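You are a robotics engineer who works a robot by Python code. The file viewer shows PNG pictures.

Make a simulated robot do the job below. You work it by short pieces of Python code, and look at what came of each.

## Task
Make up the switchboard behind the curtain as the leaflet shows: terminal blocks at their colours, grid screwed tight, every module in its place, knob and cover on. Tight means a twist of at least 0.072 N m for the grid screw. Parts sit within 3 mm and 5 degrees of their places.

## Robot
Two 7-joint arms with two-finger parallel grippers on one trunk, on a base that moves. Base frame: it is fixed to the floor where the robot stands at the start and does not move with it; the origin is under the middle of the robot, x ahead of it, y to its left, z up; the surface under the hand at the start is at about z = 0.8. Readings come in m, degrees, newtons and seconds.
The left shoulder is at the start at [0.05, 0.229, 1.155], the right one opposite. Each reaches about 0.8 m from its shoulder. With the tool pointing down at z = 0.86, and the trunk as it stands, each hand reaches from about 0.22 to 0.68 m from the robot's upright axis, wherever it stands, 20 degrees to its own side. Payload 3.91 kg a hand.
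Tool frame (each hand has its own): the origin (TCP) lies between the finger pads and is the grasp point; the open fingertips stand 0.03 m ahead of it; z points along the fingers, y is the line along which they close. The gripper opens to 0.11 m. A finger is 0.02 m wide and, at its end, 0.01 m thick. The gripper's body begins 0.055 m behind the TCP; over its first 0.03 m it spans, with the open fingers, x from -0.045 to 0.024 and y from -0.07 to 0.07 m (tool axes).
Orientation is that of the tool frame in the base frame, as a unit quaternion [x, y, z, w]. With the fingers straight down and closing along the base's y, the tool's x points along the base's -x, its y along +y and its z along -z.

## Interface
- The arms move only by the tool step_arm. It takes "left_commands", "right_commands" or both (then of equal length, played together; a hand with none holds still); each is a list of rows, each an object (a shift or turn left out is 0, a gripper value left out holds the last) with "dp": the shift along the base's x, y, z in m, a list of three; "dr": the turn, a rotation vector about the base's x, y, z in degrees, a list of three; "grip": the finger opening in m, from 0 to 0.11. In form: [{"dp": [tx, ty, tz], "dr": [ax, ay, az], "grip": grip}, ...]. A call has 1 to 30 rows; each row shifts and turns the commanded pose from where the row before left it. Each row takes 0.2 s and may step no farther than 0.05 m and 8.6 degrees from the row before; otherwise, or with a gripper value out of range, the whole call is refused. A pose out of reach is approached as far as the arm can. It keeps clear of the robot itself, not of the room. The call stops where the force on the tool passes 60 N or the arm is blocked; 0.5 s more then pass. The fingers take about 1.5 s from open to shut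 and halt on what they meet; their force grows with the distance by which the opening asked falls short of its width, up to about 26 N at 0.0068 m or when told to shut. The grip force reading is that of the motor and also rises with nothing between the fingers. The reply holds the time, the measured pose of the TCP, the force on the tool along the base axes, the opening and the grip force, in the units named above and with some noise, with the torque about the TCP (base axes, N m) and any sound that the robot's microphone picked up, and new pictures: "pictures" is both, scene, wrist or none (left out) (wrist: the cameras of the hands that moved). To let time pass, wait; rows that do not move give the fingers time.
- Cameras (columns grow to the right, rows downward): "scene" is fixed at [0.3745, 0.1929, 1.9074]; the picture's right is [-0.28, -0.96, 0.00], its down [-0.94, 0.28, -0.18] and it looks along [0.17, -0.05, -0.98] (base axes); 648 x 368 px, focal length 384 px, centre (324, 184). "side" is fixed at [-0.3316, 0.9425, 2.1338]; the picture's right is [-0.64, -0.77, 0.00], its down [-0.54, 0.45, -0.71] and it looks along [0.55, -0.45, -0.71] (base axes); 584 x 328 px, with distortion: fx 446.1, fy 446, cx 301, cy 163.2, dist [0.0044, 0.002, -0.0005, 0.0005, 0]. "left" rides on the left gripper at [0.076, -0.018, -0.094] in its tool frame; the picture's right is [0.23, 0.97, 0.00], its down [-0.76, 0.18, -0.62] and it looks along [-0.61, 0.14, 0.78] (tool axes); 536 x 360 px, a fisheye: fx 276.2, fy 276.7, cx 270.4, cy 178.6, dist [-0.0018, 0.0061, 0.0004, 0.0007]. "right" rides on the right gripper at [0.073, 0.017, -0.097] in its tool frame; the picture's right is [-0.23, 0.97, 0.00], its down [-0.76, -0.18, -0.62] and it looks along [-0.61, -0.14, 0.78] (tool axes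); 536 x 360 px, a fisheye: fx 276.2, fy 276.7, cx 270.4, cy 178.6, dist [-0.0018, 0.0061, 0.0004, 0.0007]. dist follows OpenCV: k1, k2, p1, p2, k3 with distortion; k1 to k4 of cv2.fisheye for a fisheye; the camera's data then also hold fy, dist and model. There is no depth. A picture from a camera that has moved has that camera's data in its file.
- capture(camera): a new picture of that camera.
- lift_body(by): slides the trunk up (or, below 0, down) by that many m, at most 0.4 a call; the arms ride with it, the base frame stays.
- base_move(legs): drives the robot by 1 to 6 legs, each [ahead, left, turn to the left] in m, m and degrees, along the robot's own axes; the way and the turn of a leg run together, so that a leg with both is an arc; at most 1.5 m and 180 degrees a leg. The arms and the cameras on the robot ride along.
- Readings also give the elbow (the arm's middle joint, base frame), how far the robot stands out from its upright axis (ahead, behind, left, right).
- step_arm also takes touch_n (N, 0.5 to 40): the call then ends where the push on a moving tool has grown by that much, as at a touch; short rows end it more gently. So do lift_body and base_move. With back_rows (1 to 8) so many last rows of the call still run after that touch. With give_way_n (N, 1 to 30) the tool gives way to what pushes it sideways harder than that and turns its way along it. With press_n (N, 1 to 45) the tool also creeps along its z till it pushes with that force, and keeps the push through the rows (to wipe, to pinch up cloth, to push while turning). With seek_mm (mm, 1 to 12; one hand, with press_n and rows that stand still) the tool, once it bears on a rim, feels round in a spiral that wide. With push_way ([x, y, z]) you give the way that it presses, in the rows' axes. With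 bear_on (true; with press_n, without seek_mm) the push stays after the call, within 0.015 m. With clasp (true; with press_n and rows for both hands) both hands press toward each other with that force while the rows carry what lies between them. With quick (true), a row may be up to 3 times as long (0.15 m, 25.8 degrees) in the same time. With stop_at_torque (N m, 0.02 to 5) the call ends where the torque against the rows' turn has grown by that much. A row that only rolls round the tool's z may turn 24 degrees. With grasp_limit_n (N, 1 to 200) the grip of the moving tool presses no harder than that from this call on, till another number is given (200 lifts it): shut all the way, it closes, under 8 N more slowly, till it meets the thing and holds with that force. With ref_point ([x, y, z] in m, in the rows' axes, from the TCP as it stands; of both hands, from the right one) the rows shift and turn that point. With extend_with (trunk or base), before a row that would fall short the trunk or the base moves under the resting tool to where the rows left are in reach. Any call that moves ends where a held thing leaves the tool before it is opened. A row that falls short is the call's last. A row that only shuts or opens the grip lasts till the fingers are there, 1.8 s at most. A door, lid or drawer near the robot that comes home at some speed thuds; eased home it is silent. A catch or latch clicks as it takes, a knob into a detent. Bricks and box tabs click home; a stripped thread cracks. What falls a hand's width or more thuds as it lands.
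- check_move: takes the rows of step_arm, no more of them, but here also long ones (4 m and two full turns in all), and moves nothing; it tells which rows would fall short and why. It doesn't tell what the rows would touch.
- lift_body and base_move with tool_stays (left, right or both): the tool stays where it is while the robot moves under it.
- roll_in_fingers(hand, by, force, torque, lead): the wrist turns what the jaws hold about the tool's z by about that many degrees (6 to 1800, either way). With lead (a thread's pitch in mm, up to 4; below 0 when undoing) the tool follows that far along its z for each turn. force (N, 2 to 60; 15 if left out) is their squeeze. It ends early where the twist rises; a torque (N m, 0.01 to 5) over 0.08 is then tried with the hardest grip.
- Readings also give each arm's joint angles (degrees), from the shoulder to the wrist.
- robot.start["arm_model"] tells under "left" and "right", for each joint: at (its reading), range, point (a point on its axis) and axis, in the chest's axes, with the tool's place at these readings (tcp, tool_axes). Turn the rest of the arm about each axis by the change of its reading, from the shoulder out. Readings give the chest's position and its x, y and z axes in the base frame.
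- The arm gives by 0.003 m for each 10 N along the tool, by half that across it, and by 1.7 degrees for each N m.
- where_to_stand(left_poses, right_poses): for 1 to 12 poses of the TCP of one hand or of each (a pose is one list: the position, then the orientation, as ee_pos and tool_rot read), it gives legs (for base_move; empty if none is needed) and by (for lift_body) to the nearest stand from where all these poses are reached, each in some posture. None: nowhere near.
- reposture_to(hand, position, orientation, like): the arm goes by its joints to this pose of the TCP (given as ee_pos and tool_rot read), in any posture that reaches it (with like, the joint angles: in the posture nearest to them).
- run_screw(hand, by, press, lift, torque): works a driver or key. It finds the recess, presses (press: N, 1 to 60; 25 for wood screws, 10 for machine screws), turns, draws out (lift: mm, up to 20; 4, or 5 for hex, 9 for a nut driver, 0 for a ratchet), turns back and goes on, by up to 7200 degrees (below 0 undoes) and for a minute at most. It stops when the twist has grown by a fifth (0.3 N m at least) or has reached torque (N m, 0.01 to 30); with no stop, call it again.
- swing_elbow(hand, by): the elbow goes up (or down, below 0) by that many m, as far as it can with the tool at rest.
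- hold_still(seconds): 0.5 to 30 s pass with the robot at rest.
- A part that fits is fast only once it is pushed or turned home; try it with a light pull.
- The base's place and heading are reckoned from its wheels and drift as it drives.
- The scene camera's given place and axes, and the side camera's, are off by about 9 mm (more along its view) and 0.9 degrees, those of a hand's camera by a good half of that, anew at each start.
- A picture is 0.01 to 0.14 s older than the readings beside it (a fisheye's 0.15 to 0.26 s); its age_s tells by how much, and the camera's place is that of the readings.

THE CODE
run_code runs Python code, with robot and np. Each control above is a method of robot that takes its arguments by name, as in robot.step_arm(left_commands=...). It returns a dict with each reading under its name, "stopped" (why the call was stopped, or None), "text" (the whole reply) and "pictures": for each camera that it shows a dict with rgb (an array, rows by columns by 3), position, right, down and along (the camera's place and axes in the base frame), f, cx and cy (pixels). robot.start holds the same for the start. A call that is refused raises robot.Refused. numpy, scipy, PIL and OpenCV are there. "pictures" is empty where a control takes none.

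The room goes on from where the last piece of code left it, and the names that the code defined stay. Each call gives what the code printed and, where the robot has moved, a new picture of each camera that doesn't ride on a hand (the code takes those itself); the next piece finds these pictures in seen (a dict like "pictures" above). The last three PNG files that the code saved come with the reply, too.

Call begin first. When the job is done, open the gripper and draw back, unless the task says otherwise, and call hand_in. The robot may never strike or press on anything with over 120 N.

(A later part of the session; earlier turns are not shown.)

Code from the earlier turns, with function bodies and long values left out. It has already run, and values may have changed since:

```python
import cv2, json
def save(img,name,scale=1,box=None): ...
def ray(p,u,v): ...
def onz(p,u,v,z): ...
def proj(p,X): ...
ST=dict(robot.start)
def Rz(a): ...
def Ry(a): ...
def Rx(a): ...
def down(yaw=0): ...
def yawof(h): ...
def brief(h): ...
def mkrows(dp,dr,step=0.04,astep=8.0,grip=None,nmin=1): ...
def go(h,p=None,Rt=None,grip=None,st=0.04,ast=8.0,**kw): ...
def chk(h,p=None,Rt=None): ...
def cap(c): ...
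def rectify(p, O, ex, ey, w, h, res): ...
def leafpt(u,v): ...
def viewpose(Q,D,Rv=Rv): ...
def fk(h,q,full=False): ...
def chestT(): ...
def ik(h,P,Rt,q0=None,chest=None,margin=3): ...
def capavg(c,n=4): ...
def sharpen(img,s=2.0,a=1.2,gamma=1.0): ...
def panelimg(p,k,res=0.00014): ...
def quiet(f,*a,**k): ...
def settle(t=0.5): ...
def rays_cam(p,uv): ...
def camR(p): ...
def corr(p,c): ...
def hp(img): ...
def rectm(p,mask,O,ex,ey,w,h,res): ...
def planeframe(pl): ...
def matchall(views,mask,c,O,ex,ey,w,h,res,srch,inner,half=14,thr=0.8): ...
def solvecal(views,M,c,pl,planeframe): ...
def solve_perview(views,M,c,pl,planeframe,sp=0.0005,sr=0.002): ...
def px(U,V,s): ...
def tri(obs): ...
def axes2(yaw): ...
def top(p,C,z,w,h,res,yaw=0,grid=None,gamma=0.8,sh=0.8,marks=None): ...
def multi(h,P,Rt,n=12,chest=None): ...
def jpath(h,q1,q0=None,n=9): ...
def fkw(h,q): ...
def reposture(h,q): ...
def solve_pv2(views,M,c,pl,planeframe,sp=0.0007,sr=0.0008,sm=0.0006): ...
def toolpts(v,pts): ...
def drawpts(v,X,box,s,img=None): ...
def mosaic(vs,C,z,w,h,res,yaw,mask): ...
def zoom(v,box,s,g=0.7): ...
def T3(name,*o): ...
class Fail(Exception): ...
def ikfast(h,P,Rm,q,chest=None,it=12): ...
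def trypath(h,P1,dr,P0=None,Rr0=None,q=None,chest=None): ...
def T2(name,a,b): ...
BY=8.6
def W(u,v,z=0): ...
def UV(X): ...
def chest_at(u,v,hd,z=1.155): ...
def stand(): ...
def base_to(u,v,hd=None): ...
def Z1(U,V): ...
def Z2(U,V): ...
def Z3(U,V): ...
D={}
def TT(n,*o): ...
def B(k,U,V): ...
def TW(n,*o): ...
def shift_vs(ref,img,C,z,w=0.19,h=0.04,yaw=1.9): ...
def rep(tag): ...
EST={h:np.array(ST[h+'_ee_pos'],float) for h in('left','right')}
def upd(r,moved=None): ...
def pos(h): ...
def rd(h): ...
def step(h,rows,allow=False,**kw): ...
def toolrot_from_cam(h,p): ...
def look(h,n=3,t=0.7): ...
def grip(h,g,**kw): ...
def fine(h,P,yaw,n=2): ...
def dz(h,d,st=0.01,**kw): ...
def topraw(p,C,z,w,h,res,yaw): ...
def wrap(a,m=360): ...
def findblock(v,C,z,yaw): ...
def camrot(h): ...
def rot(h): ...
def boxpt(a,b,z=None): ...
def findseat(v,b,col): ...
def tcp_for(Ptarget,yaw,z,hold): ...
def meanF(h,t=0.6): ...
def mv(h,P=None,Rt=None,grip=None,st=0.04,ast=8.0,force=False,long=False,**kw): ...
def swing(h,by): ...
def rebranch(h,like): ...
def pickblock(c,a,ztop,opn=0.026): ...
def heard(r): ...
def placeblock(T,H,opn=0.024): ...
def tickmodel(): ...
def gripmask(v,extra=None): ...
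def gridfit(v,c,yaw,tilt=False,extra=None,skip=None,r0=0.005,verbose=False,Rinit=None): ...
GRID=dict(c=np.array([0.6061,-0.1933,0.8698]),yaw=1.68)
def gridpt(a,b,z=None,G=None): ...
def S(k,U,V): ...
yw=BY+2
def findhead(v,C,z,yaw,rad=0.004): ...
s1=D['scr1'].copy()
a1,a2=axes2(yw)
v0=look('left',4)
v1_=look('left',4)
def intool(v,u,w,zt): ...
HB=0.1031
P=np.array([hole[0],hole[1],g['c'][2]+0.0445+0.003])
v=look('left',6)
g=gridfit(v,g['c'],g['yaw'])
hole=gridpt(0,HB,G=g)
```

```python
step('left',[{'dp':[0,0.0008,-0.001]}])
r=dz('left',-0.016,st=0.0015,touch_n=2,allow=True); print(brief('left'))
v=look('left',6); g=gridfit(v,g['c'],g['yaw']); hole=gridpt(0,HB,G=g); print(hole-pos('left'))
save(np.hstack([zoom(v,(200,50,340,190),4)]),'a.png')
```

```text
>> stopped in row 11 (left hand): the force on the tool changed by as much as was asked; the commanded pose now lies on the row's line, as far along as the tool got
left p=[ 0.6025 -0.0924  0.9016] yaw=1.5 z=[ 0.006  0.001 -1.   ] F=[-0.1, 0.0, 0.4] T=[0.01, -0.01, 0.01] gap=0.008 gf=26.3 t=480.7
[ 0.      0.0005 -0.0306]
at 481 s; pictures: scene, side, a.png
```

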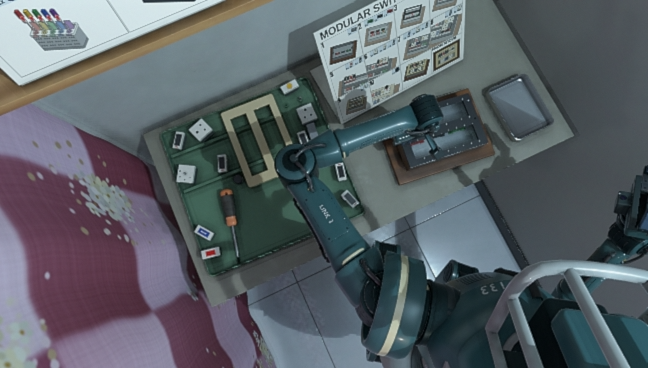

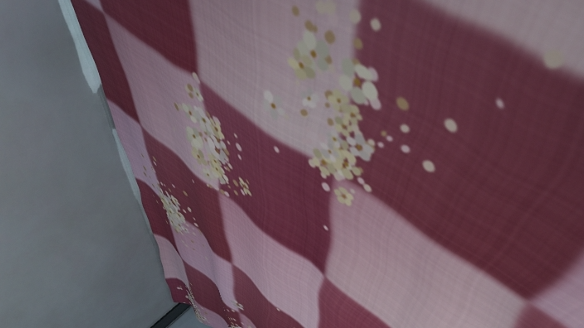

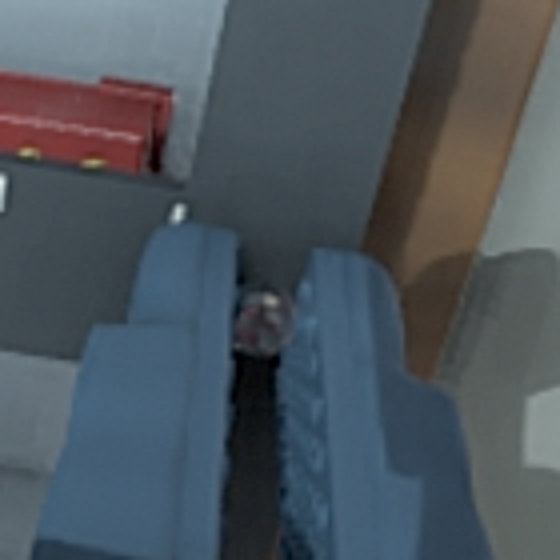

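```python
dz('left',0.0006); grip('left',0.03); va=look('left',6)
dz('left',0.012,st=0.006); P=pos('left')
mv('left',P-np.array([0.045,0,0]),GRID['yaw'],st=0.02,grip=0.06); vb=look('left',8)
mv('left',P+np.array([0.04,0,0]),GRID['yaw'],st=0.02); vc=look('left',8)
def crop_at(v,X,half=30,s=9):
    u,w=proj(v,X); u=int(round(u)); w=int(round(w)); return zoom(v,(u-half,w-half,u+half,w+half),s),(u-half,w-half)
o=[]
for x in(va,vb,vc):
    g=gridfit(x,GRID['c'],GRID['yaw']); hole=gridpt(0,HB,G=g); print(hole); o.append(top(x,hole,hole[2],0.025,0.025,0.00005,GRID['yaw'],grid=0.002)); print('view dir',(hole-x['position']))
save(np.hstack(o),'a.png')
```

```text
[ 0.6029 -0.0914  0.8702]
view dir [ 0.0652  0.0151 -0.1273]
[ 0.6029 -0.0918  0.8701]
view dir [ 0.1103  0.015  -0.1384]
[ 0.6036 -0.0915  0.8697]
view dir [ 0.0243  0.0147 -0.1396]
at 488 s; pictures: scene, side, a.png
```

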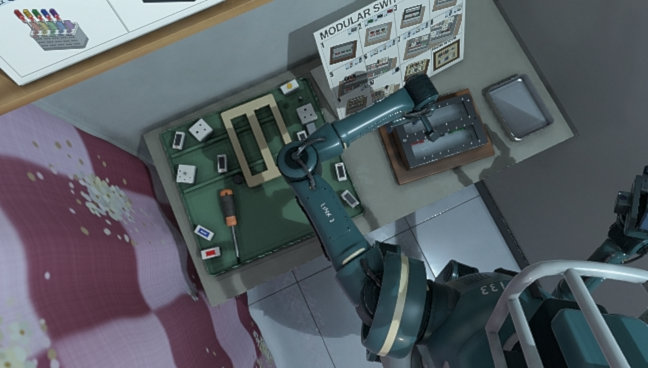

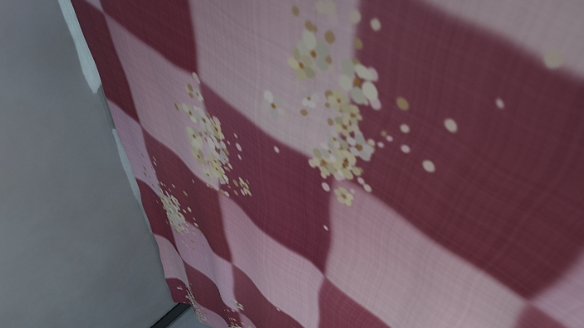

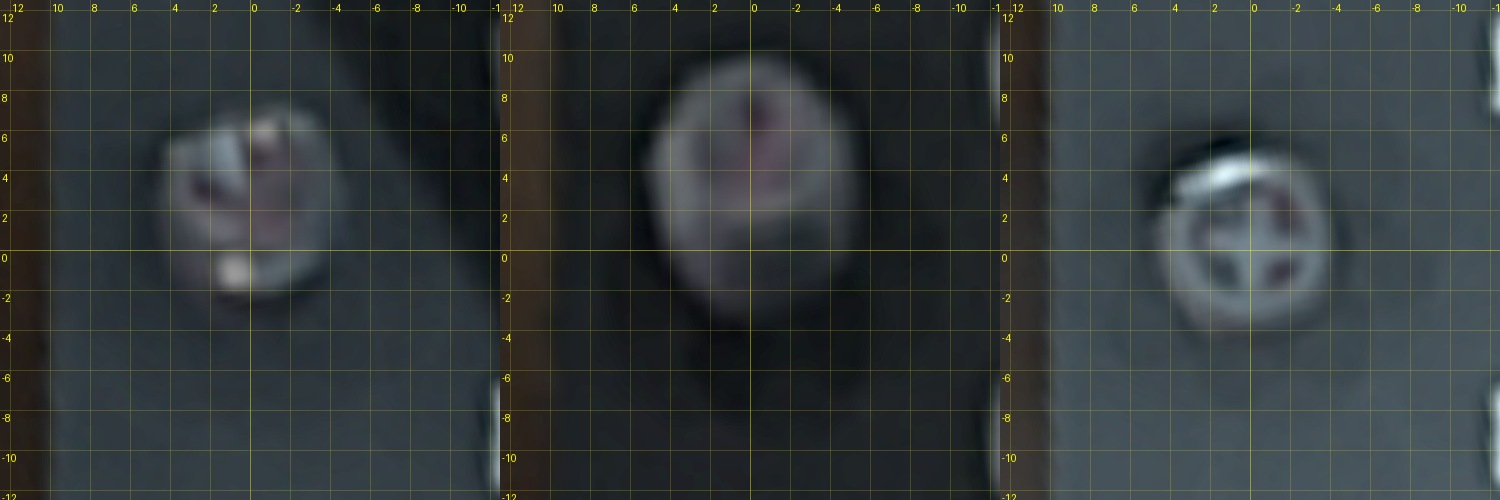

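```python
def center_on(b,yaw,zoff,opn,a=0.0,n=2):
    P=gridpt(a,b); P[2]+=zoff+0.012
    mv('left',P,yaw,grip=opn,st=0.02)
    for i in range(n):
        v=look('left'); g=gridfit(v,GRID['c'],GRID['yaw']); P=gridpt(a,b,G=g); P[2]+=zoff+(0.004 if i<n-1 else 0)
        dr=np.degrees((down(yaw)*rot('left').inv()).as_rotvec())
        step('left',mkrows(P-pos('left'),dr,0.004),touch_n=4)
    v=look('left'); g=gridfit(v,GRID['c'],GRID['yaw']); print('off',(gridpt(a,b,G=g)-pos('left'))*1000,g['n'],brief('left')); return v,g
mv('left',gridpt(0,HB,0.93),GRID['yaw']+90)
v,g=center_on(HB,GRID['yaw']+90,0.0312,0.018)
def roll(**k):
    r=upd(robot.roll_in_fingers(hand='left',**k)); EST['left']=rd('left')
    for l in r['text'].split('\n'):
        if l.split(':')[0] not in robot.start and l.strip(): print('  >>',l)
    print(brief('left'),ST['left_joint angles']); return r
r=roll(by=360,force=10,torque=0.05)
v=look('left',6); save(zoom(v,(200,50,340,190),4),'a.png')
```

```text
off [  0.0124   0.5656 -31.3208] 10 left p=[ 0.6025 -0.0918  0.9002] yaw=91.3 z=[ 0.005 -0.002 -1.   ] F=[0.7, 0.0, -0.8] T=[0.0, -0.01, -0.04] gap=0.0177 gf=0.1 t=495.2
  >> left_mean force: [-0.23, 0.05, 0.04]
  >> right_mean force: [0.1, -0.17, 0.01]
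  >> fingers rolled: 360.0
  >> strokes: 5
left p=[ 0.6022 -0.0904  0.8997] yaw=-48.2 z=[-0.006 -0.003 -1.   ] F=[-0.1, 0.2, -0.4] T=[-0.02, -0.01, 0.02] gap=0.015 gf=0.1 t=519.4 [68.2, 49.5, -74.6, 104.8, -103.5, 91.9, -143.7]
at 520 s; pictures: scene, side, a.png
```

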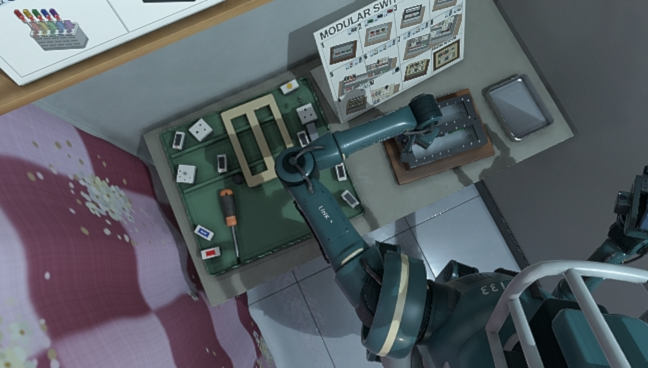

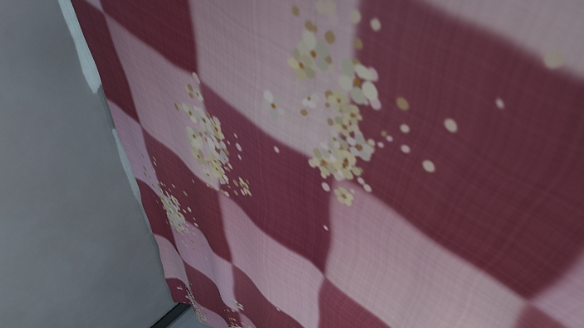

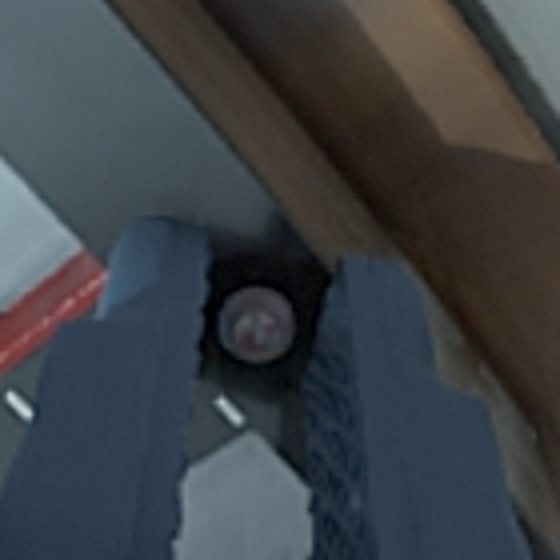

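```python
dz('left',0.05,st=0.02)
mv('left',W(0.66,-0.02,0.96),BY+2,grip=0.02)
yw=BY+2; s2=D['scr2'].copy()
mv('left',[s2[0],s2[1],0.93],yw); mv('left',[s2[0],s2[1],0.88],yw); fine('left',[s2[0],s2[1],0.860],yw)
v=look('left',6); print(brief('left'))
save(np.hstack([zoom(v,(200,50,340,190),4),top(v,pos('left'),0.822,0.028,0.028,0.00005,yw,grid=0.002)]),'a.png')
```

```text
left p=[0.8213 0.1464 0.86  ] yaw=10.6 z=[-0.004  0.004 -1.   ] F=[0.1, 0.0, -0.5] T=[0.03, 0.01, 0.03] gap=0.0199 gf=0.0 t=527.2
at 527 s; pictures: scene, side, a.png
```

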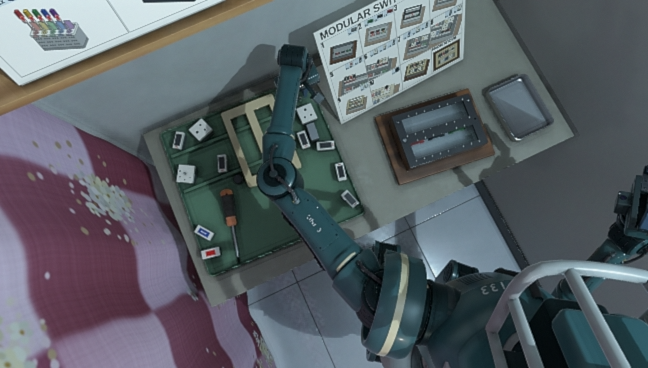

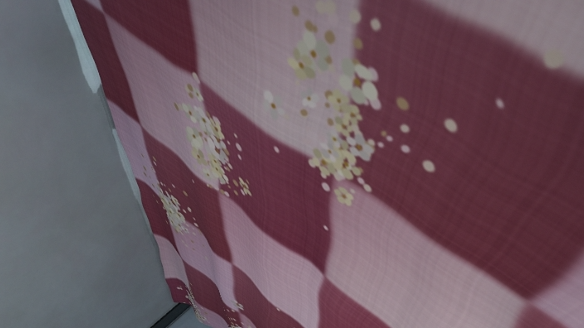

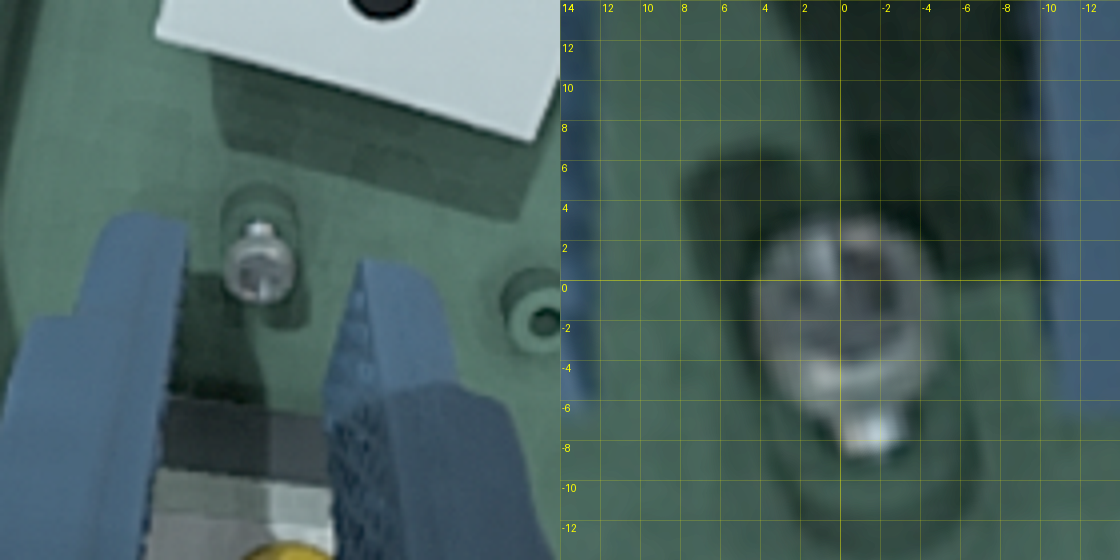

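```python
a1,a2=axes2(yw); P=pos('left')-0.0010*a1-0.0001*a2
mv('left',[P[0],P[1],0.848],yw,st=0.004,touch_n=3); grip('left',0); print(brief('left'))
r=dz('left',0.012,st=0.002,touch_n=6,allow=True); dz('left',0.03,st=0.01); v=look('left',6); i1=zoom(v,(200,50,340,190),4)
dz('left',0.06,st=0.03)
mv('left',W(0.66,-0.02,0.96),GRID['yaw'])
P=gridpt(0,-HB,0.945); mv('left',P,GRID['yaw']); P[2]=0.935; fine('left',P,GRID['yaw'])
v=look('left'); g=gridfit(v,GRID['c'],GRID['yaw']); print(g,brief('left'))
hole=gridpt(0,-HB,G=g); P=np.array([hole[0],hole[1],g['c'][2]+0.0445+0.003]); mv('left',P,GRID['yaw'],st=0.01)
v=look('left',6); g=gridfit(v,g['c'],g['yaw']); hole=gridpt(0,-HB,G=g); print(g,hole-pos('left'))
save(np.hstack([i1,zoom(v,(200,50,340,190),4),top(v,hole,hole[2],0.028,0.028,0.00005,GRID['yaw'],grid=0.002)]),'a.png')
```

```text
left p=[0.8208 0.1465 0.8477] yaw=10.6 z=[ 0.006  0.002 -1.   ] F=[-0.2, 0.8, 0.2] T=[0.03, -0.03, -0.01] gap=0.0082 gf=26.1 t=529.0
{'c': array([ 0.6055, -0.1939,  0.8682]), 'yaw': np.float64(1.5079118055904988), 'tilt': array([0., 0.]), 'n': 30, 'rms': 0.2279122962949799} left p=[ 0.6095 -0.2958  0.9356] yaw=1.3 z=[ 0.002  0.006 -1.   ] F=[0.1, 0.3, -0.3] T=[-0.01, 0.05, -0.04] gap=0.0081 gf=26.4 t=539.0
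{'c': array([ 0.6052, -0.1929,  0.8699]), 'yaw': np.float64(1.5390298709700603), 'tilt': array([0., 0.]), 'n': 24, 'rms': 0.21183688489475352} [ 0.0002  0.0006 -0.0468]
at 540 s; pictures: scene, side, a.png
```

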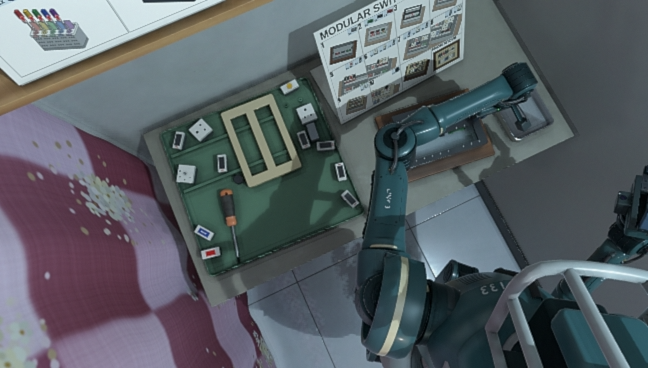

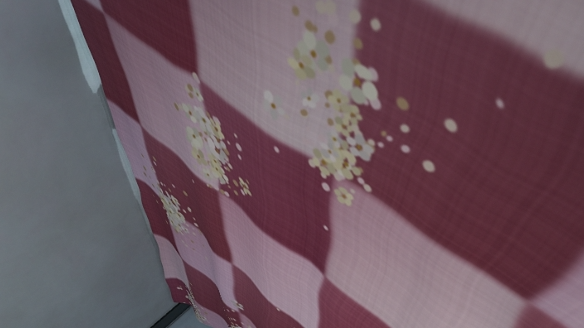

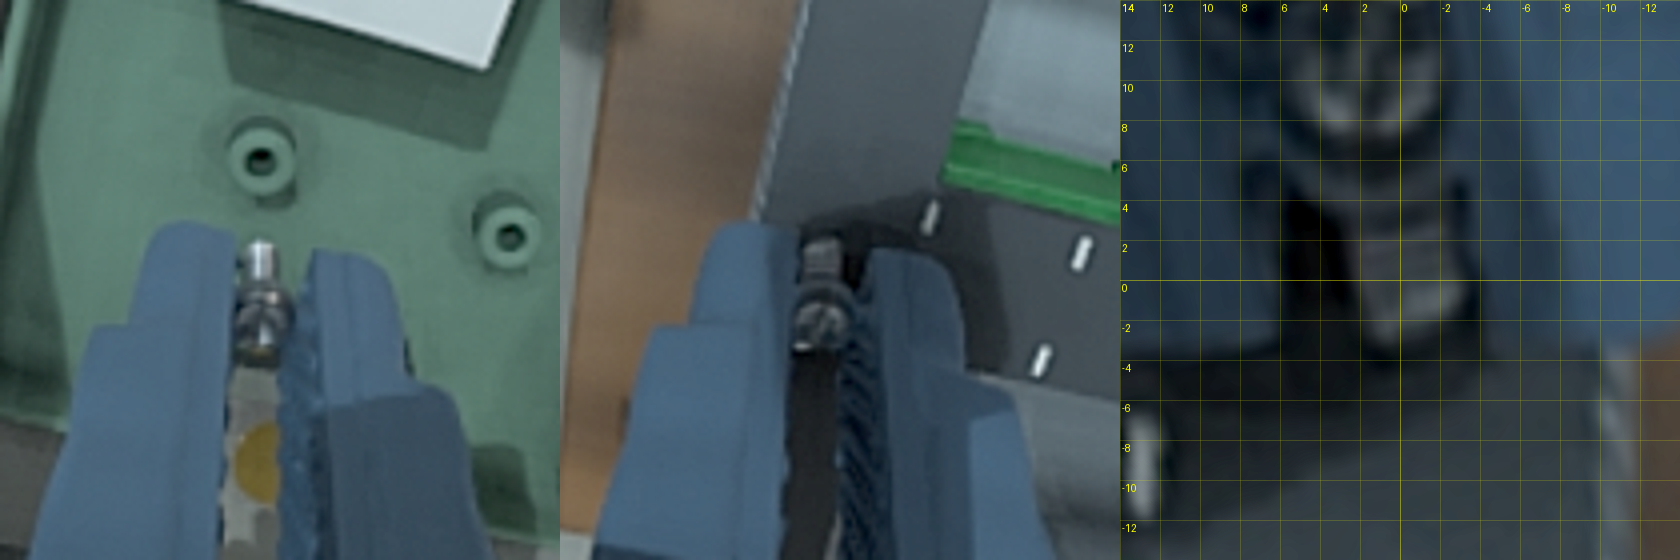

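```python
step('left',[{'dp':[0.0012,0.0006,0]}])
r=dz('left',-0.017,st=0.0015,touch_n=2,allow=True); print(brief('left'))
v=look('left',6); g=gridfit(v,g['c'],g['yaw']); hole=gridpt(0,-HB,G=g); print(hole-pos('left'))
save(np.hstack([zoom(v,(200,50,340,190),4)]),'a.png')
```

```text
>> stopped in row 11 (left hand): the force on the tool changed by as much as was asked; the commanded pose now lies on the row's line, as far along as the tool got
left p=[ 0.6102 -0.2968  0.9033] yaw=2.0 z=[-0.001 -0.001 -1.   ] F=[1.4, -0.8, -0.4] T=[-0.04, -0.1, 0.02] gap=0.0081 gf=25.9 t=543.6
[-0.001  -0.     -0.0345]
at 544 s; pictures: scene, side, a.png
```

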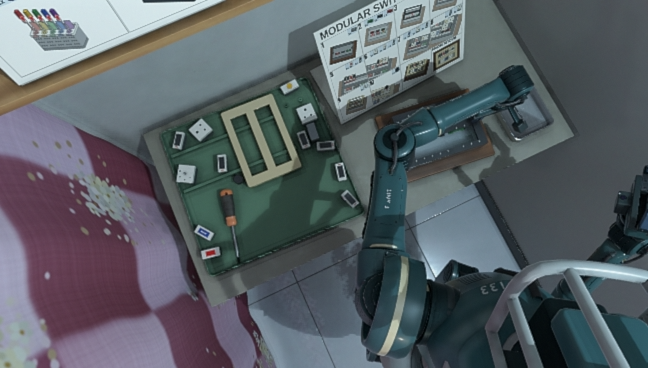

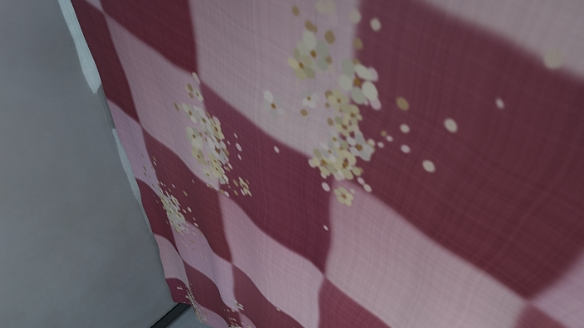

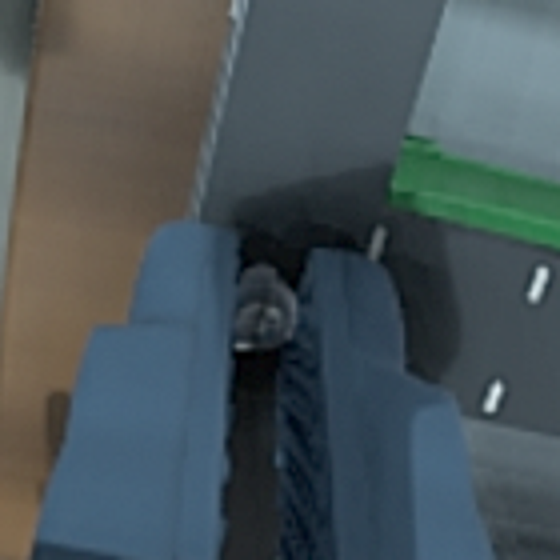

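```python
grip('left',0.02); dz('left',0.012,st=0.006)
def headview(b,n=8):
    mv('left',gridpt(-0.045,b,0.913),GRID['yaw'],st=0.02,grip=0.05); x=look('left',n)
    g=gridfit(x,GRID['c'],GRID['yaw']); hole=gridpt(0,b,G=g); d=hole-x['position']; print('ratio',d[0]/-d[2])
    return top(x,hole,hole[2],0.025,0.025,0.00005,GRID['yaw'],grid=0.002,gamma=0.6)
h0=headview(-HB)
mv('left',gridpt(0,-HB,0.92),GRID['yaw']+90,grip=0.018)
v,g=center_on(-HB,GRID['yaw']+90,0.0312,0.018)
r=roll(by=1080,force=10,torque=0.05)
dz('left',0.015,st=0.005); h1=headview(-HB)
save(np.hstack([h0,h1]),'a.png')
```

```text
ratio 0.7821680185280605
off [ -0.3396   0.9109 -31.1264] 4 left p=[ 0.6091 -0.2975  0.9009] yaw=92.0 z=[ 0.     0.001 -1.   ] F=[0.0, -0.2, 0.6] T=[0.04, 0.01, -0.02] gap=0.0181 gf=0.2 t=554.9
  >> left_mean force: [-0.07, 0.04, -0.07]
  >> right_mean force: [-0.15, -0.17, -0.05]
  >> fingers rolled: 1080.0
  >> strokes: 9
left p=[ 0.609  -0.2979  0.9008] yaw=92.1 z=[ 0.012 -0.006 -1.   ] F=[-0.8, -0.7, -0.6] T=[-0.03, -0.06, -0.04] gap=0.0153 gf=0.1 t=620.8 [81.2, 11.3, -87.5, 62.3, -98.6, 86.1, -5.5]
ratio 0.8021770380760965
at 625 s; pictures: scene, side, a.png
```

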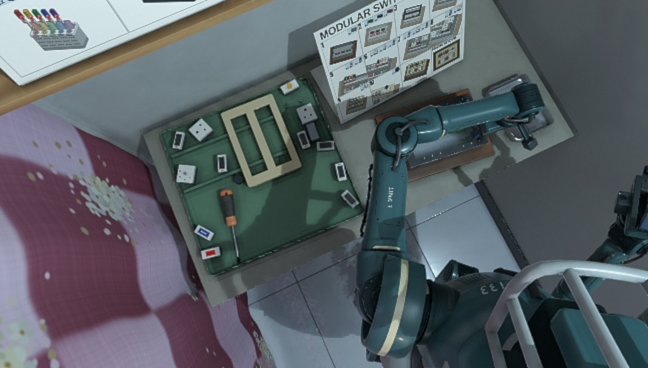

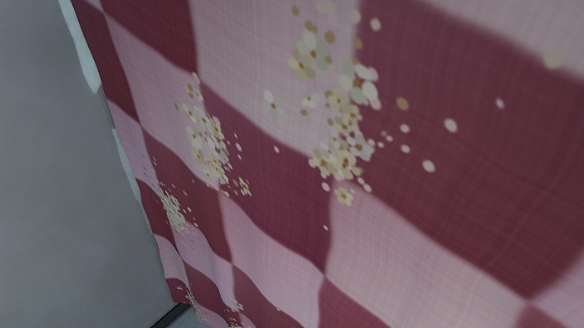

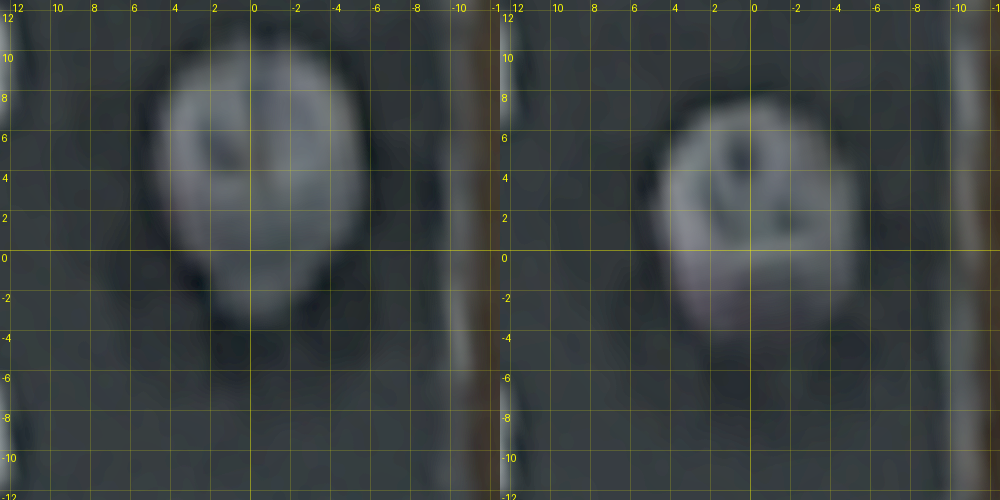

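```python
mv('left',gridpt(0,-HB,0.92),GRID['yaw']+20,grip=0.018)
v,g=center_on(-HB,GRID['yaw']+20,0.0309,0.018)
r=roll(by=360,force=15,torque=0.05)
print(r['text'])
```

```text
off [ -0.3454   1.3075 -30.4794] 15 left p=[ 0.6103 -0.298   0.9001] yaw=21.7 z=[-0.003  0.002 -1.   ] F=[-0.3, 0.5, 0.1] T=[0.01, 0.01, 0.0] gap=0.0183 gf=0.1 t=630.7
  >> left_mean force: [-0.07, -0.03, 0.04]
  >> right_mean force: [-0.09, -0.01, 0.15]
  >> fingers rolled: 360.0
  >> strokes: 3
left p=[ 0.6099 -0.2983  0.9001] yaw=21.7 z=[-0.003  0.006 -1.   ] F=[0.4, 0.5, -0.1] T=[0.03, -0.02, -0.01] gap=0.015 gf=0.0 t=655.9 [82.8, 10.7, -90.4, 60.7, -95.1, 85.4, -76.7]
time_s: 655.9
left_ee_pos: [0.6099, -0.2983, 0.9001]
left_tool_rot: [-0.188, 0.982, 0.003, -0.001]
left_contact_force: [0.4, 0.5, -0.1]
left_mean force: [-0.07, -0.03, 0.04]
left_wrist_torque: [0.03, -0.02, -0.01]
left_finger_gap: 0.015
left_gripper_force: 0.0
left_joint angles: [82.8, 10.7, -90.4, 60.7, -95.1, 85.4, -76.7]
left_elbow: [0.5452, -0.0062, 1.1188]
right_ee_pos: [0.332, -0.3835, 1.2272]
right_tool_rot: [0.291, -0.023, 0.864, -0.409]
right_contact_force: [-0.8, -0.3, -0.5]
right_mean force: [-0.09, -0.01, 0.15]
right_wrist_torque: [0.0, -0.01, -0.02]
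right_finger_gap: 0.1102
right_gripper_force: 0.0
right_joint angles: [5.2, 4.1, 3.5, 135.3, -53.7, 30.5, -48.2]
right_elbow: [0.0568, -0.3168, 0.849]
trunk travel left (down, up): [-0.376, 0.127]
robot x, y, heading: [0.1044, -0.0505, -31.3]
stands out: [0.621, 0.295, 0.329, 0.309]
chest position: [0.1031, -0.0473, 1.1554]
chest axes: [[0.8532, -0.5216, 0.0], [0.5216, 0.8532, 0.0], [0.0, 0.0, 1.0]]
fingers rolled: 360.0
strokes: 3
at 656 s; pictures: scene, side
```

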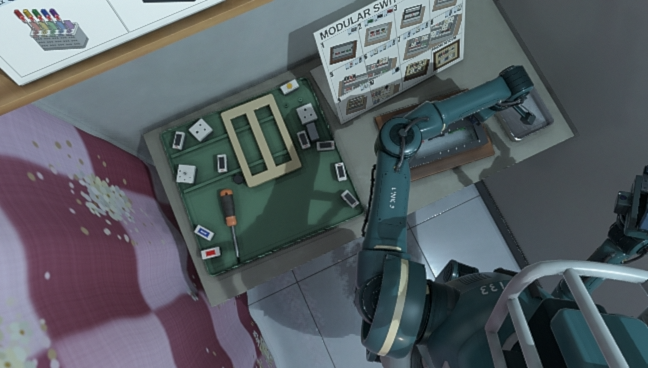

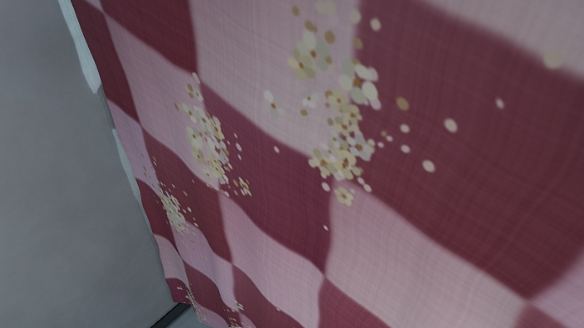

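```python
def recessview(b,n=8):
    mv('left',gridpt(0.045,b,0.912),GRID['yaw'],st=0.02,grip=0.05); x=look('left',n)
    g=gridfit(x,GRID['c'],GRID['yaw']); hole=gridpt(0,b,G=g)
    return top(x,hole,hole[2]+0.004,0.015,0.015,0.00004,GRID['yaw'],grid=0.005,gamma=0.6,sh=1.5)
def meanT(h='left',n=12):
    T=[];F=[]
    for i in range(n):
        r=settle(0.5); T.append(r[h+'_wrist_torque']); F.append(r[h+'_mean force'])
    return np.mean(T,0),np.mean(F,0)
dz('left',0.012,st=0.006); h2=headview(-HB); r0_=recessview(-HB)
mv('left',gridpt(0,-HB,0.92),GRID['yaw']+30,grip=0.018)
v,g=center_on(-HB,GRID['yaw']+30,0.0309,0.018,n=3)
print('open',meanT())
grip('left',0,grasp_limit_n=200); print('shut',meanT(),brief('left'))
for i in range(4):
    r=step('left',[{'dr':[0,0,-2.5]}]*4,allow=True); print(i,meanT(n=8),brief('left'))
grip('left',0.018); dz('left',0.012,st=0.006); r1_=recessview(-HB)
save(np.hstack([r0_,r1_]),'a.png'); save(h2,'b.png')
```

```text
ratio 0.7984514512852742
off [  0.1833  -0.0596 -31.0316] 12 left p=[ 0.61   -0.2959  0.9016] yaw=31.7 z=[-0.002  0.008 -1.   ] F=[-0.3, -0.4, 0.3] T=[0.01, 0.0, -0.02] gap=0.0181 gf=0.1 t=667.9
open (array([-0.005 ,  0.0008,  0.0042]), array([-0.0117,  0.0925,  0.06  ]))
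shut (array([-0.0017, -0.0125, -0.0083]), array([-0.2842,  0.2067,  0.35  ])) left p=[ 0.61   -0.2959  0.9016] yaw=31.8 z=[-0.002  0.008 -1.   ] F=[1.2, 0.3, 0.8] T=[0.0, 0.03, 0.0] gap=0.0073 gf=26.5 t=680.8
0 (array([ 0.11  ,  0.0575, -0.0025]), array([-2.1325,  3.4375,  2.8575])) left p=[ 0.61   -0.2959  0.9016] yaw=21.4 z=[-0.     0.011 -1.   ] F=[-2.6, 2.6, 2.8] T=[0.11, 0.03, -0.02] gap=0.0073 gf=25.7 t=686.1
1 (array([0.0537, 0.0725, 0.0012]), array([-2.4688,  1.4863,  2.235 ])) left p=[ 0.61   -0.2958  0.9017] yaw=11.5 z=[-0.004  0.004 -1.   ] F=[-2.0, 1.8, 2.5] T=[0.06, 0.09, -0.03] gap=0.0073 gf=26.4 t=691.4
2 (array([0.0525, 0.05  , 0.0012]), array([-2.6975,  1.3762,  2.0825])) left p=[ 0.61   -0.2958  0.9017] yaw=1.7 z=[-0.005  0.01  -1.   ] F=[-2.9, 1.9, 2.5] T=[0.03, 0.04, -0.03] gap=0.0077 gf=26.1 t=696.5
3 (array([0.075 , 0.06  , 0.0112]), array([-2.1688,  2.91  ,  0.6225])) left p=[ 0.61   -0.2958  0.9017] yaw=-8.3 z=[ 0.002  0.01  -1.   ] F=[-2.0, 3.5, 1.6] T=[0.02, 0.07, 0.04] gap=0.0077 gf=25.6 t=701.6
at 705 s; pictures: scene, side, a.png, b.png
```

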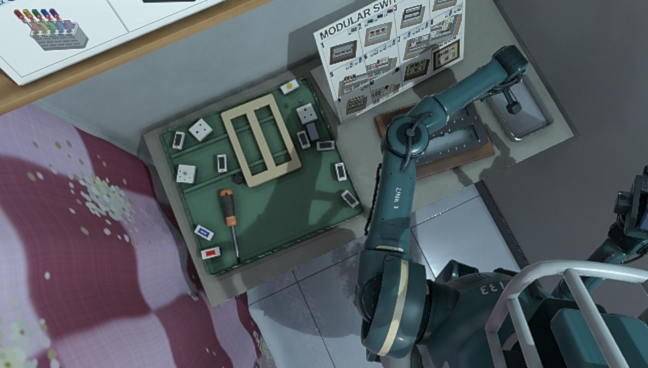

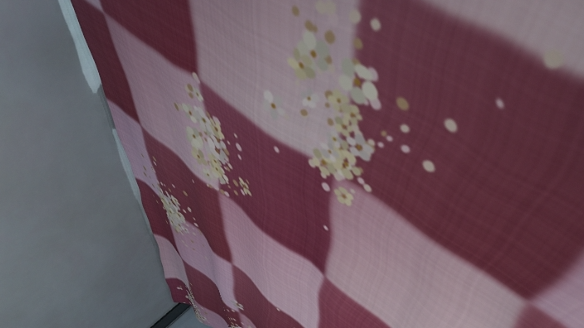

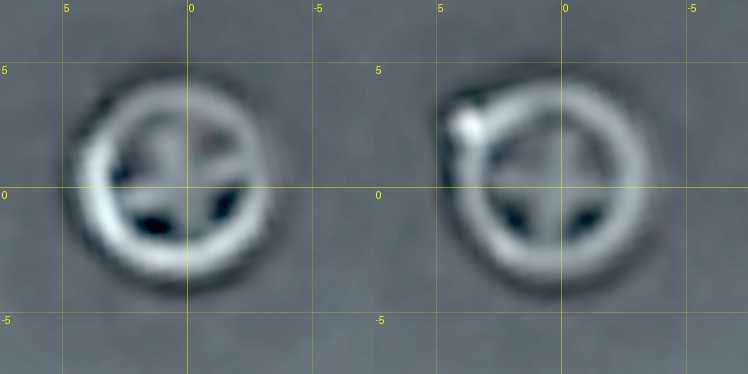

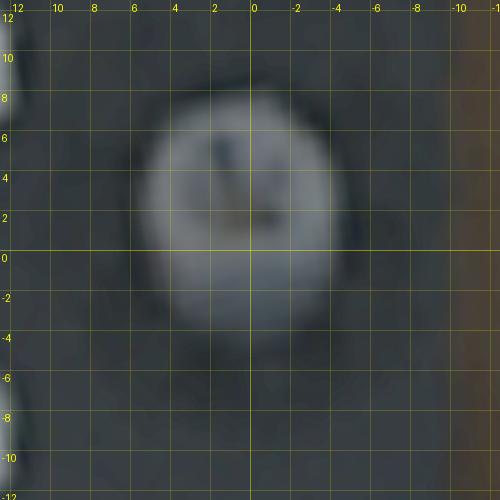

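```python
mv('left',gridpt(0,-HB,0.92),GRID['yaw']+30,grip=0.018)
v,g=center_on(-HB,GRID['yaw']+30,0.0309,0.018,n=3)
r=dz('left',-0.004,st=0.001,touch_n=2,allow=True); print('tips down',brief('left'))
v=look('left'); g=gridfit(v,GRID['c'],GRID['yaw']); print((gridpt(0,-HB,G=g)-pos('left'))*1000)
grip('left',0); print(brief('left'))
r=dz('left',0.004,st=0.001,touch_n=3,allow=True); print('pull',brief('left'))
v=look('left',6); g=gridfit(v,GRID['c'],GRID['yaw']); print((gridpt(0,-HB,G=g)-pos('left'))*1000)
save(zoom(v,(200,50,340,190),4),'a.png')
```

```text
off [ -0.0926   0.5512 -30.6694] 11 left p=[ 0.6089 -0.2985  0.9005] yaw=31.4 z=[-0.004  0.009 -1.   ] F=[-0.5, 0.5, -0.5] T=[-0.01, 0.0, 0.02] gap=0.0178 gf=0.1 t=711.5
  >> stopped in row 3 (left hand): the force on the tool changed by as much as was asked; the commanded pose now lies on the row's line, as far along as the tool got
tips down left p=[ 0.6093 -0.2995  0.9003] yaw=31.5 z=[-0.004  0.008 -1.   ] F=[0.4, 0.4, 0.5] T=[0.0, -0.03, -0.03] gap=0.0178 gf=0.1 t=712.6
[ -0.3909   0.4629 -30.5165]
left p=[ 0.609  -0.2991  0.9003] yaw=31.5 z=[-0.004  0.01  -1.   ] F=[-0.9, 2.0, -0.3] T=[0.03, 0.02, 0.02] gap=0.0078 gf=25.8 t=714.0
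  >> stopped in row 4 (left hand): the force on the tool changed by as much as was asked; the commanded pose now lies on the row's line, as far along as the tool got
pull left p=[ 0.6084 -0.2983  0.9003] yaw=31.5 z=[-0.004  0.009 -1.   ] F=[0.6, 1.4, -0.2] T=[0.03, 0.03, -0.01] gap=0.0078 gf=25.8 t=715.2
[ -0.1387   0.3739 -30.7686]
at 716 s; pictures: scene, side, a.png
```

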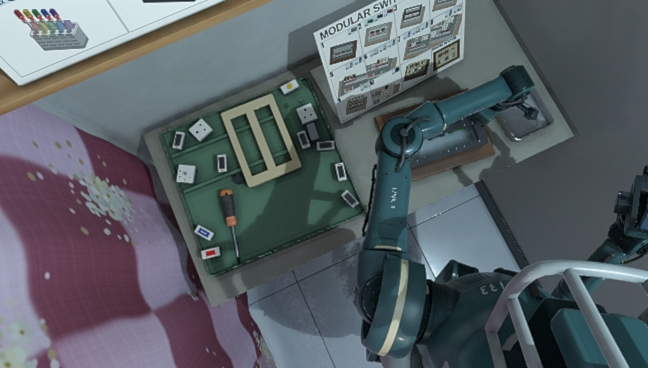

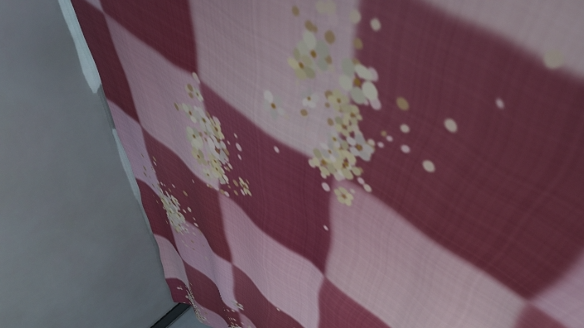

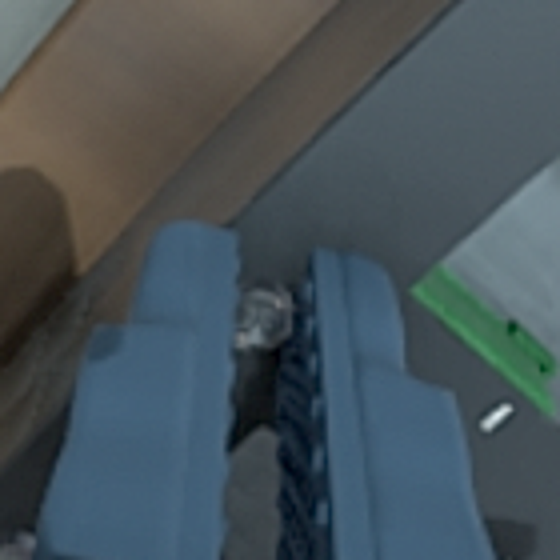

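```python
for i in range(6):
    r=step('left',[{'dr':[0,0,-5]}]*3,allow=True); T_,F_=meanT(n=10); print(i,np.round(T_,3),np.round(F_,1),round(yawof('left'),1),ST['left_finger_gap'],ST['left_joint angles'][6])
    if T_[2]>0.06: break
```

```text
0 [0.109 0.049 0.018] [-2.   3.5  0.2] 16.4 0.0078 -81.8
1 [0.032 0.077 0.02 ] [-2.1  1.8 -0.1] 1.3 0.0079 -97.0
2 [0.051 0.011 0.007] [-0.   2.7 -1.9] -13.4 0.008 -111.3
3 [0.088 0.022 0.008] [-0.1  3.4  0.1] -28.5 0.0077 -126.6
4 [-0.028 -0.067 -0.   ] [ 2.6 -0.7  0. ] -43.4 0.0074 -141.2
5 [-0.015 -0.004  0.009] [-0.1 -0.2  0.1] -58.3 0.0074 -156.1
at 752 s; pictures: scene, side
```

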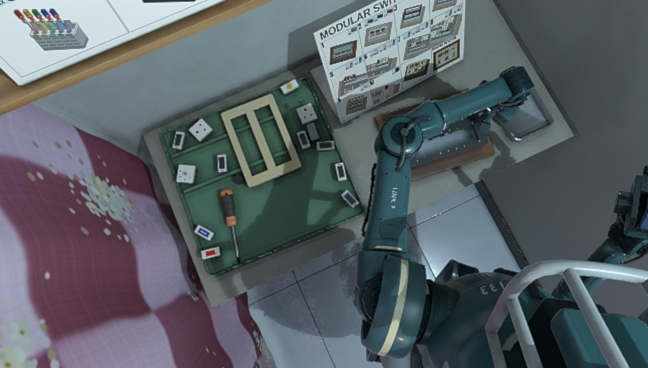

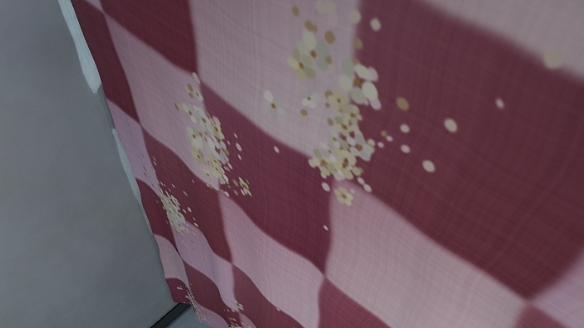

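```python
grip('left',0.018); dz('left',0.012,st=0.006); r0_=recessview(-HB)
mv('left',gridpt(0,-HB,0.92),GRID['yaw']+20,grip=0.018)
def seat_on(b,yaw0,yaw1):
    v,g=center_on(b,yaw0,0.033,0.018,n=2)
    mv('left',None,yaw1)
    r=dz('left',-0.006,st=0.001,touch_n=2,allow=True); dz('left',0.0003)
seat_on(-HB,GRID['yaw']+20,GRID['yaw']+100)
grip('left',0); print(brief('left')); y0=yawof('left')
r=step('left',[{'dr':[0,0,-4.5]}]*30,allow=True,stop_at_torque=0.04); print(brief('left'),y0-yawof('left'))
grip('left',0.018); dz('left',0.012,st=0.006); r1_=recessview(-HB)
save(np.hstack([r0_,r1_]),'a.png')
```

```text
off [ -0.4781  -0.378  -34.0217] 16 left p=[ 0.6093 -0.2975  0.9031] yaw=21.8 z=[ 0. -0. -1.] F=[-0.2, -0.1, 0.9] T=[-0.03, -0.03, 0.06] gap=0.0184 gf=0.1 t=761.9
  >> stopped in row 6 (left hand): the force on the tool changed by as much as was asked; the commanded pose now lies on the row's line, as far along as the tool got
left p=[ 0.6097 -0.298   0.9008] yaw=101.6 z=[-0.002  0.001 -1.   ] F=[1.6, 0.1, -0.3] T=[0.0, -0.02, -0.04] gap=0.008 gf=25.8 t=767.1
  >> stopped in row 2 (left hand): the torque grew by the amount asked; the commanded pose is now the measured one
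left p=[ 0.6104 -0.2966  0.9   ] yaw=100.6 z=[-0.     0.002 -1.   ] F=[0.9, -0.1, 0.3] T=[0.02, -0.06, -0.03] gap=0.008 gf=25.8 t=767.9 0.9575294269102272
at 773 s; pictures: scene, side, a.png
```

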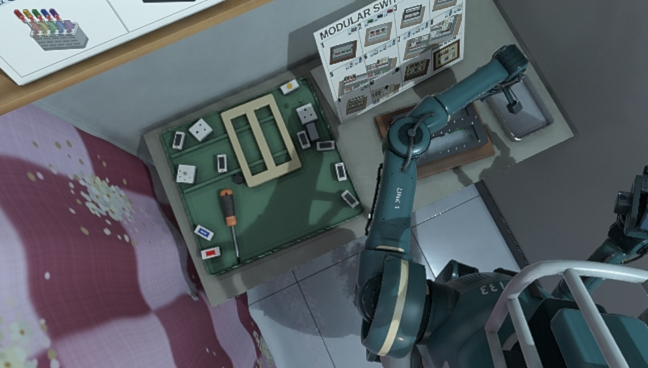

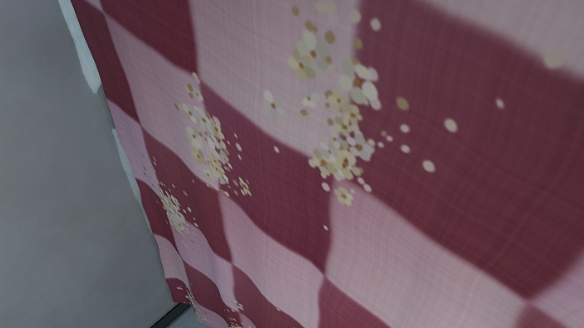

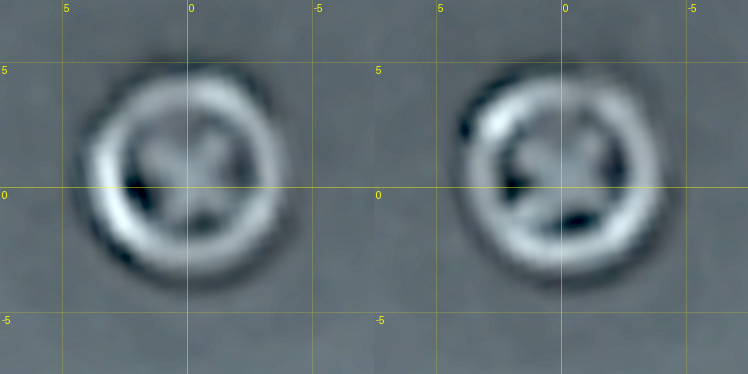

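```python
mv('left',gridpt(0,-HB,0.92),GRID['yaw']+20,grip=0.018)
def stroke(deg,tq,per=4.5):
    y0=yawof('left'); n=int(abs(deg)/per)
    r=robot.step_arm(left_commands=[{'dr':[0,0,float(-np.sign(deg)*per)]}]*n,stop_at_torque=tq); upd(r); EST['left']=rd('left')
    print(f'thr {tq} turned {wrap(y0-yawof("left")):.1f}',(r['stopped'] or 'no stop')[:70],r['left_wrist_torque'],r['left_contact_force'],r['left_finger_gap'],[l for l in r['text'].split('\n') if l.startswith('heard')]); return r
for tq in(0.04,0.04,0.06,0.08):
    mv('left',None,GRID['yaw']+60); stroke(45,tq)
seat_on(-HB,GRID['yaw']+20,GRID['yaw']+100)
grip('left',0); print(brief('left'))
for tq in(0.06,0.08,0.08,0.1):
    r=stroke(36,tq,3)
    if not r['stopped']: break
```

```text
thr 0.04 turned 44.9 no stop [0.01, -0.01, 0.02] [0.0, -0.1, -0.9] 0.0179 []
thr 0.04 turned 45.0 no stop [0.0, 0.01, 0.0] [0.2, 0.2, -0.4] 0.0179 []
thr 0.06 turned 45.1 no stop [-0.02, -0.01, -0.02] [0.3, -0.1, -0.3] 0.0179 []
thr 0.08 turned 45.1 no stop [0.02, 0.02, 0.05] [0.3, -0.3, 0.4] 0.0179 []
off [ -0.1299   0.0379 -33.5038] 16 left p=[ 0.6086 -0.2977  0.9027] yaw=21.4 z=[-0.003  0.001 -1.   ] F=[0.5, 0.3, -0.3] T=[0.02, 0.0, 0.0] gap=0.0179 gf=0.0 t=793.8
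  >> stopped in row 6 (left hand): the force on the tool changed by as much as was asked; the commanded pose now lies on the row's line, as far along as the tool got
left p=[ 0.6085 -0.2974  0.8999] yaw=101.8 z=[ 0.004 -0.    -1.   ] F=[3.9, -1.1, 0.3] T=[0.03, -0.05, -0.03] gap=0.008 gf=25.9 t=799.3
thr 0.06 turned 1.8 stopped in row 2 (left hand): the torque grew by the amount asked; the [-0.03, -0.03, 0.0] [0.9, 0.2, 0.0] 0.0077 []
thr 0.08 turned 2.9 stopped in row 3 (left hand): the torque grew by the amount asked; the [-0.02, -0.02, 0.03] [-0.1, -0.7, 1.1] 0.0077 []
thr 0.08 turned 30.9 stopped in row 11 (left hand): the torque grew by the amount asked; th [-0.01, -0.01, 0.0] [0.7, 1.0, -0.4] 0.0078 []
thr 0.1 turned 7.1 stopped in row 3 (left hand): the torque grew by the amount asked; the [0.03, -0.07, 0.01] [1.0, 0.0, 0.9] 0.0079 []
at 806 s; pictures: scene, side
```

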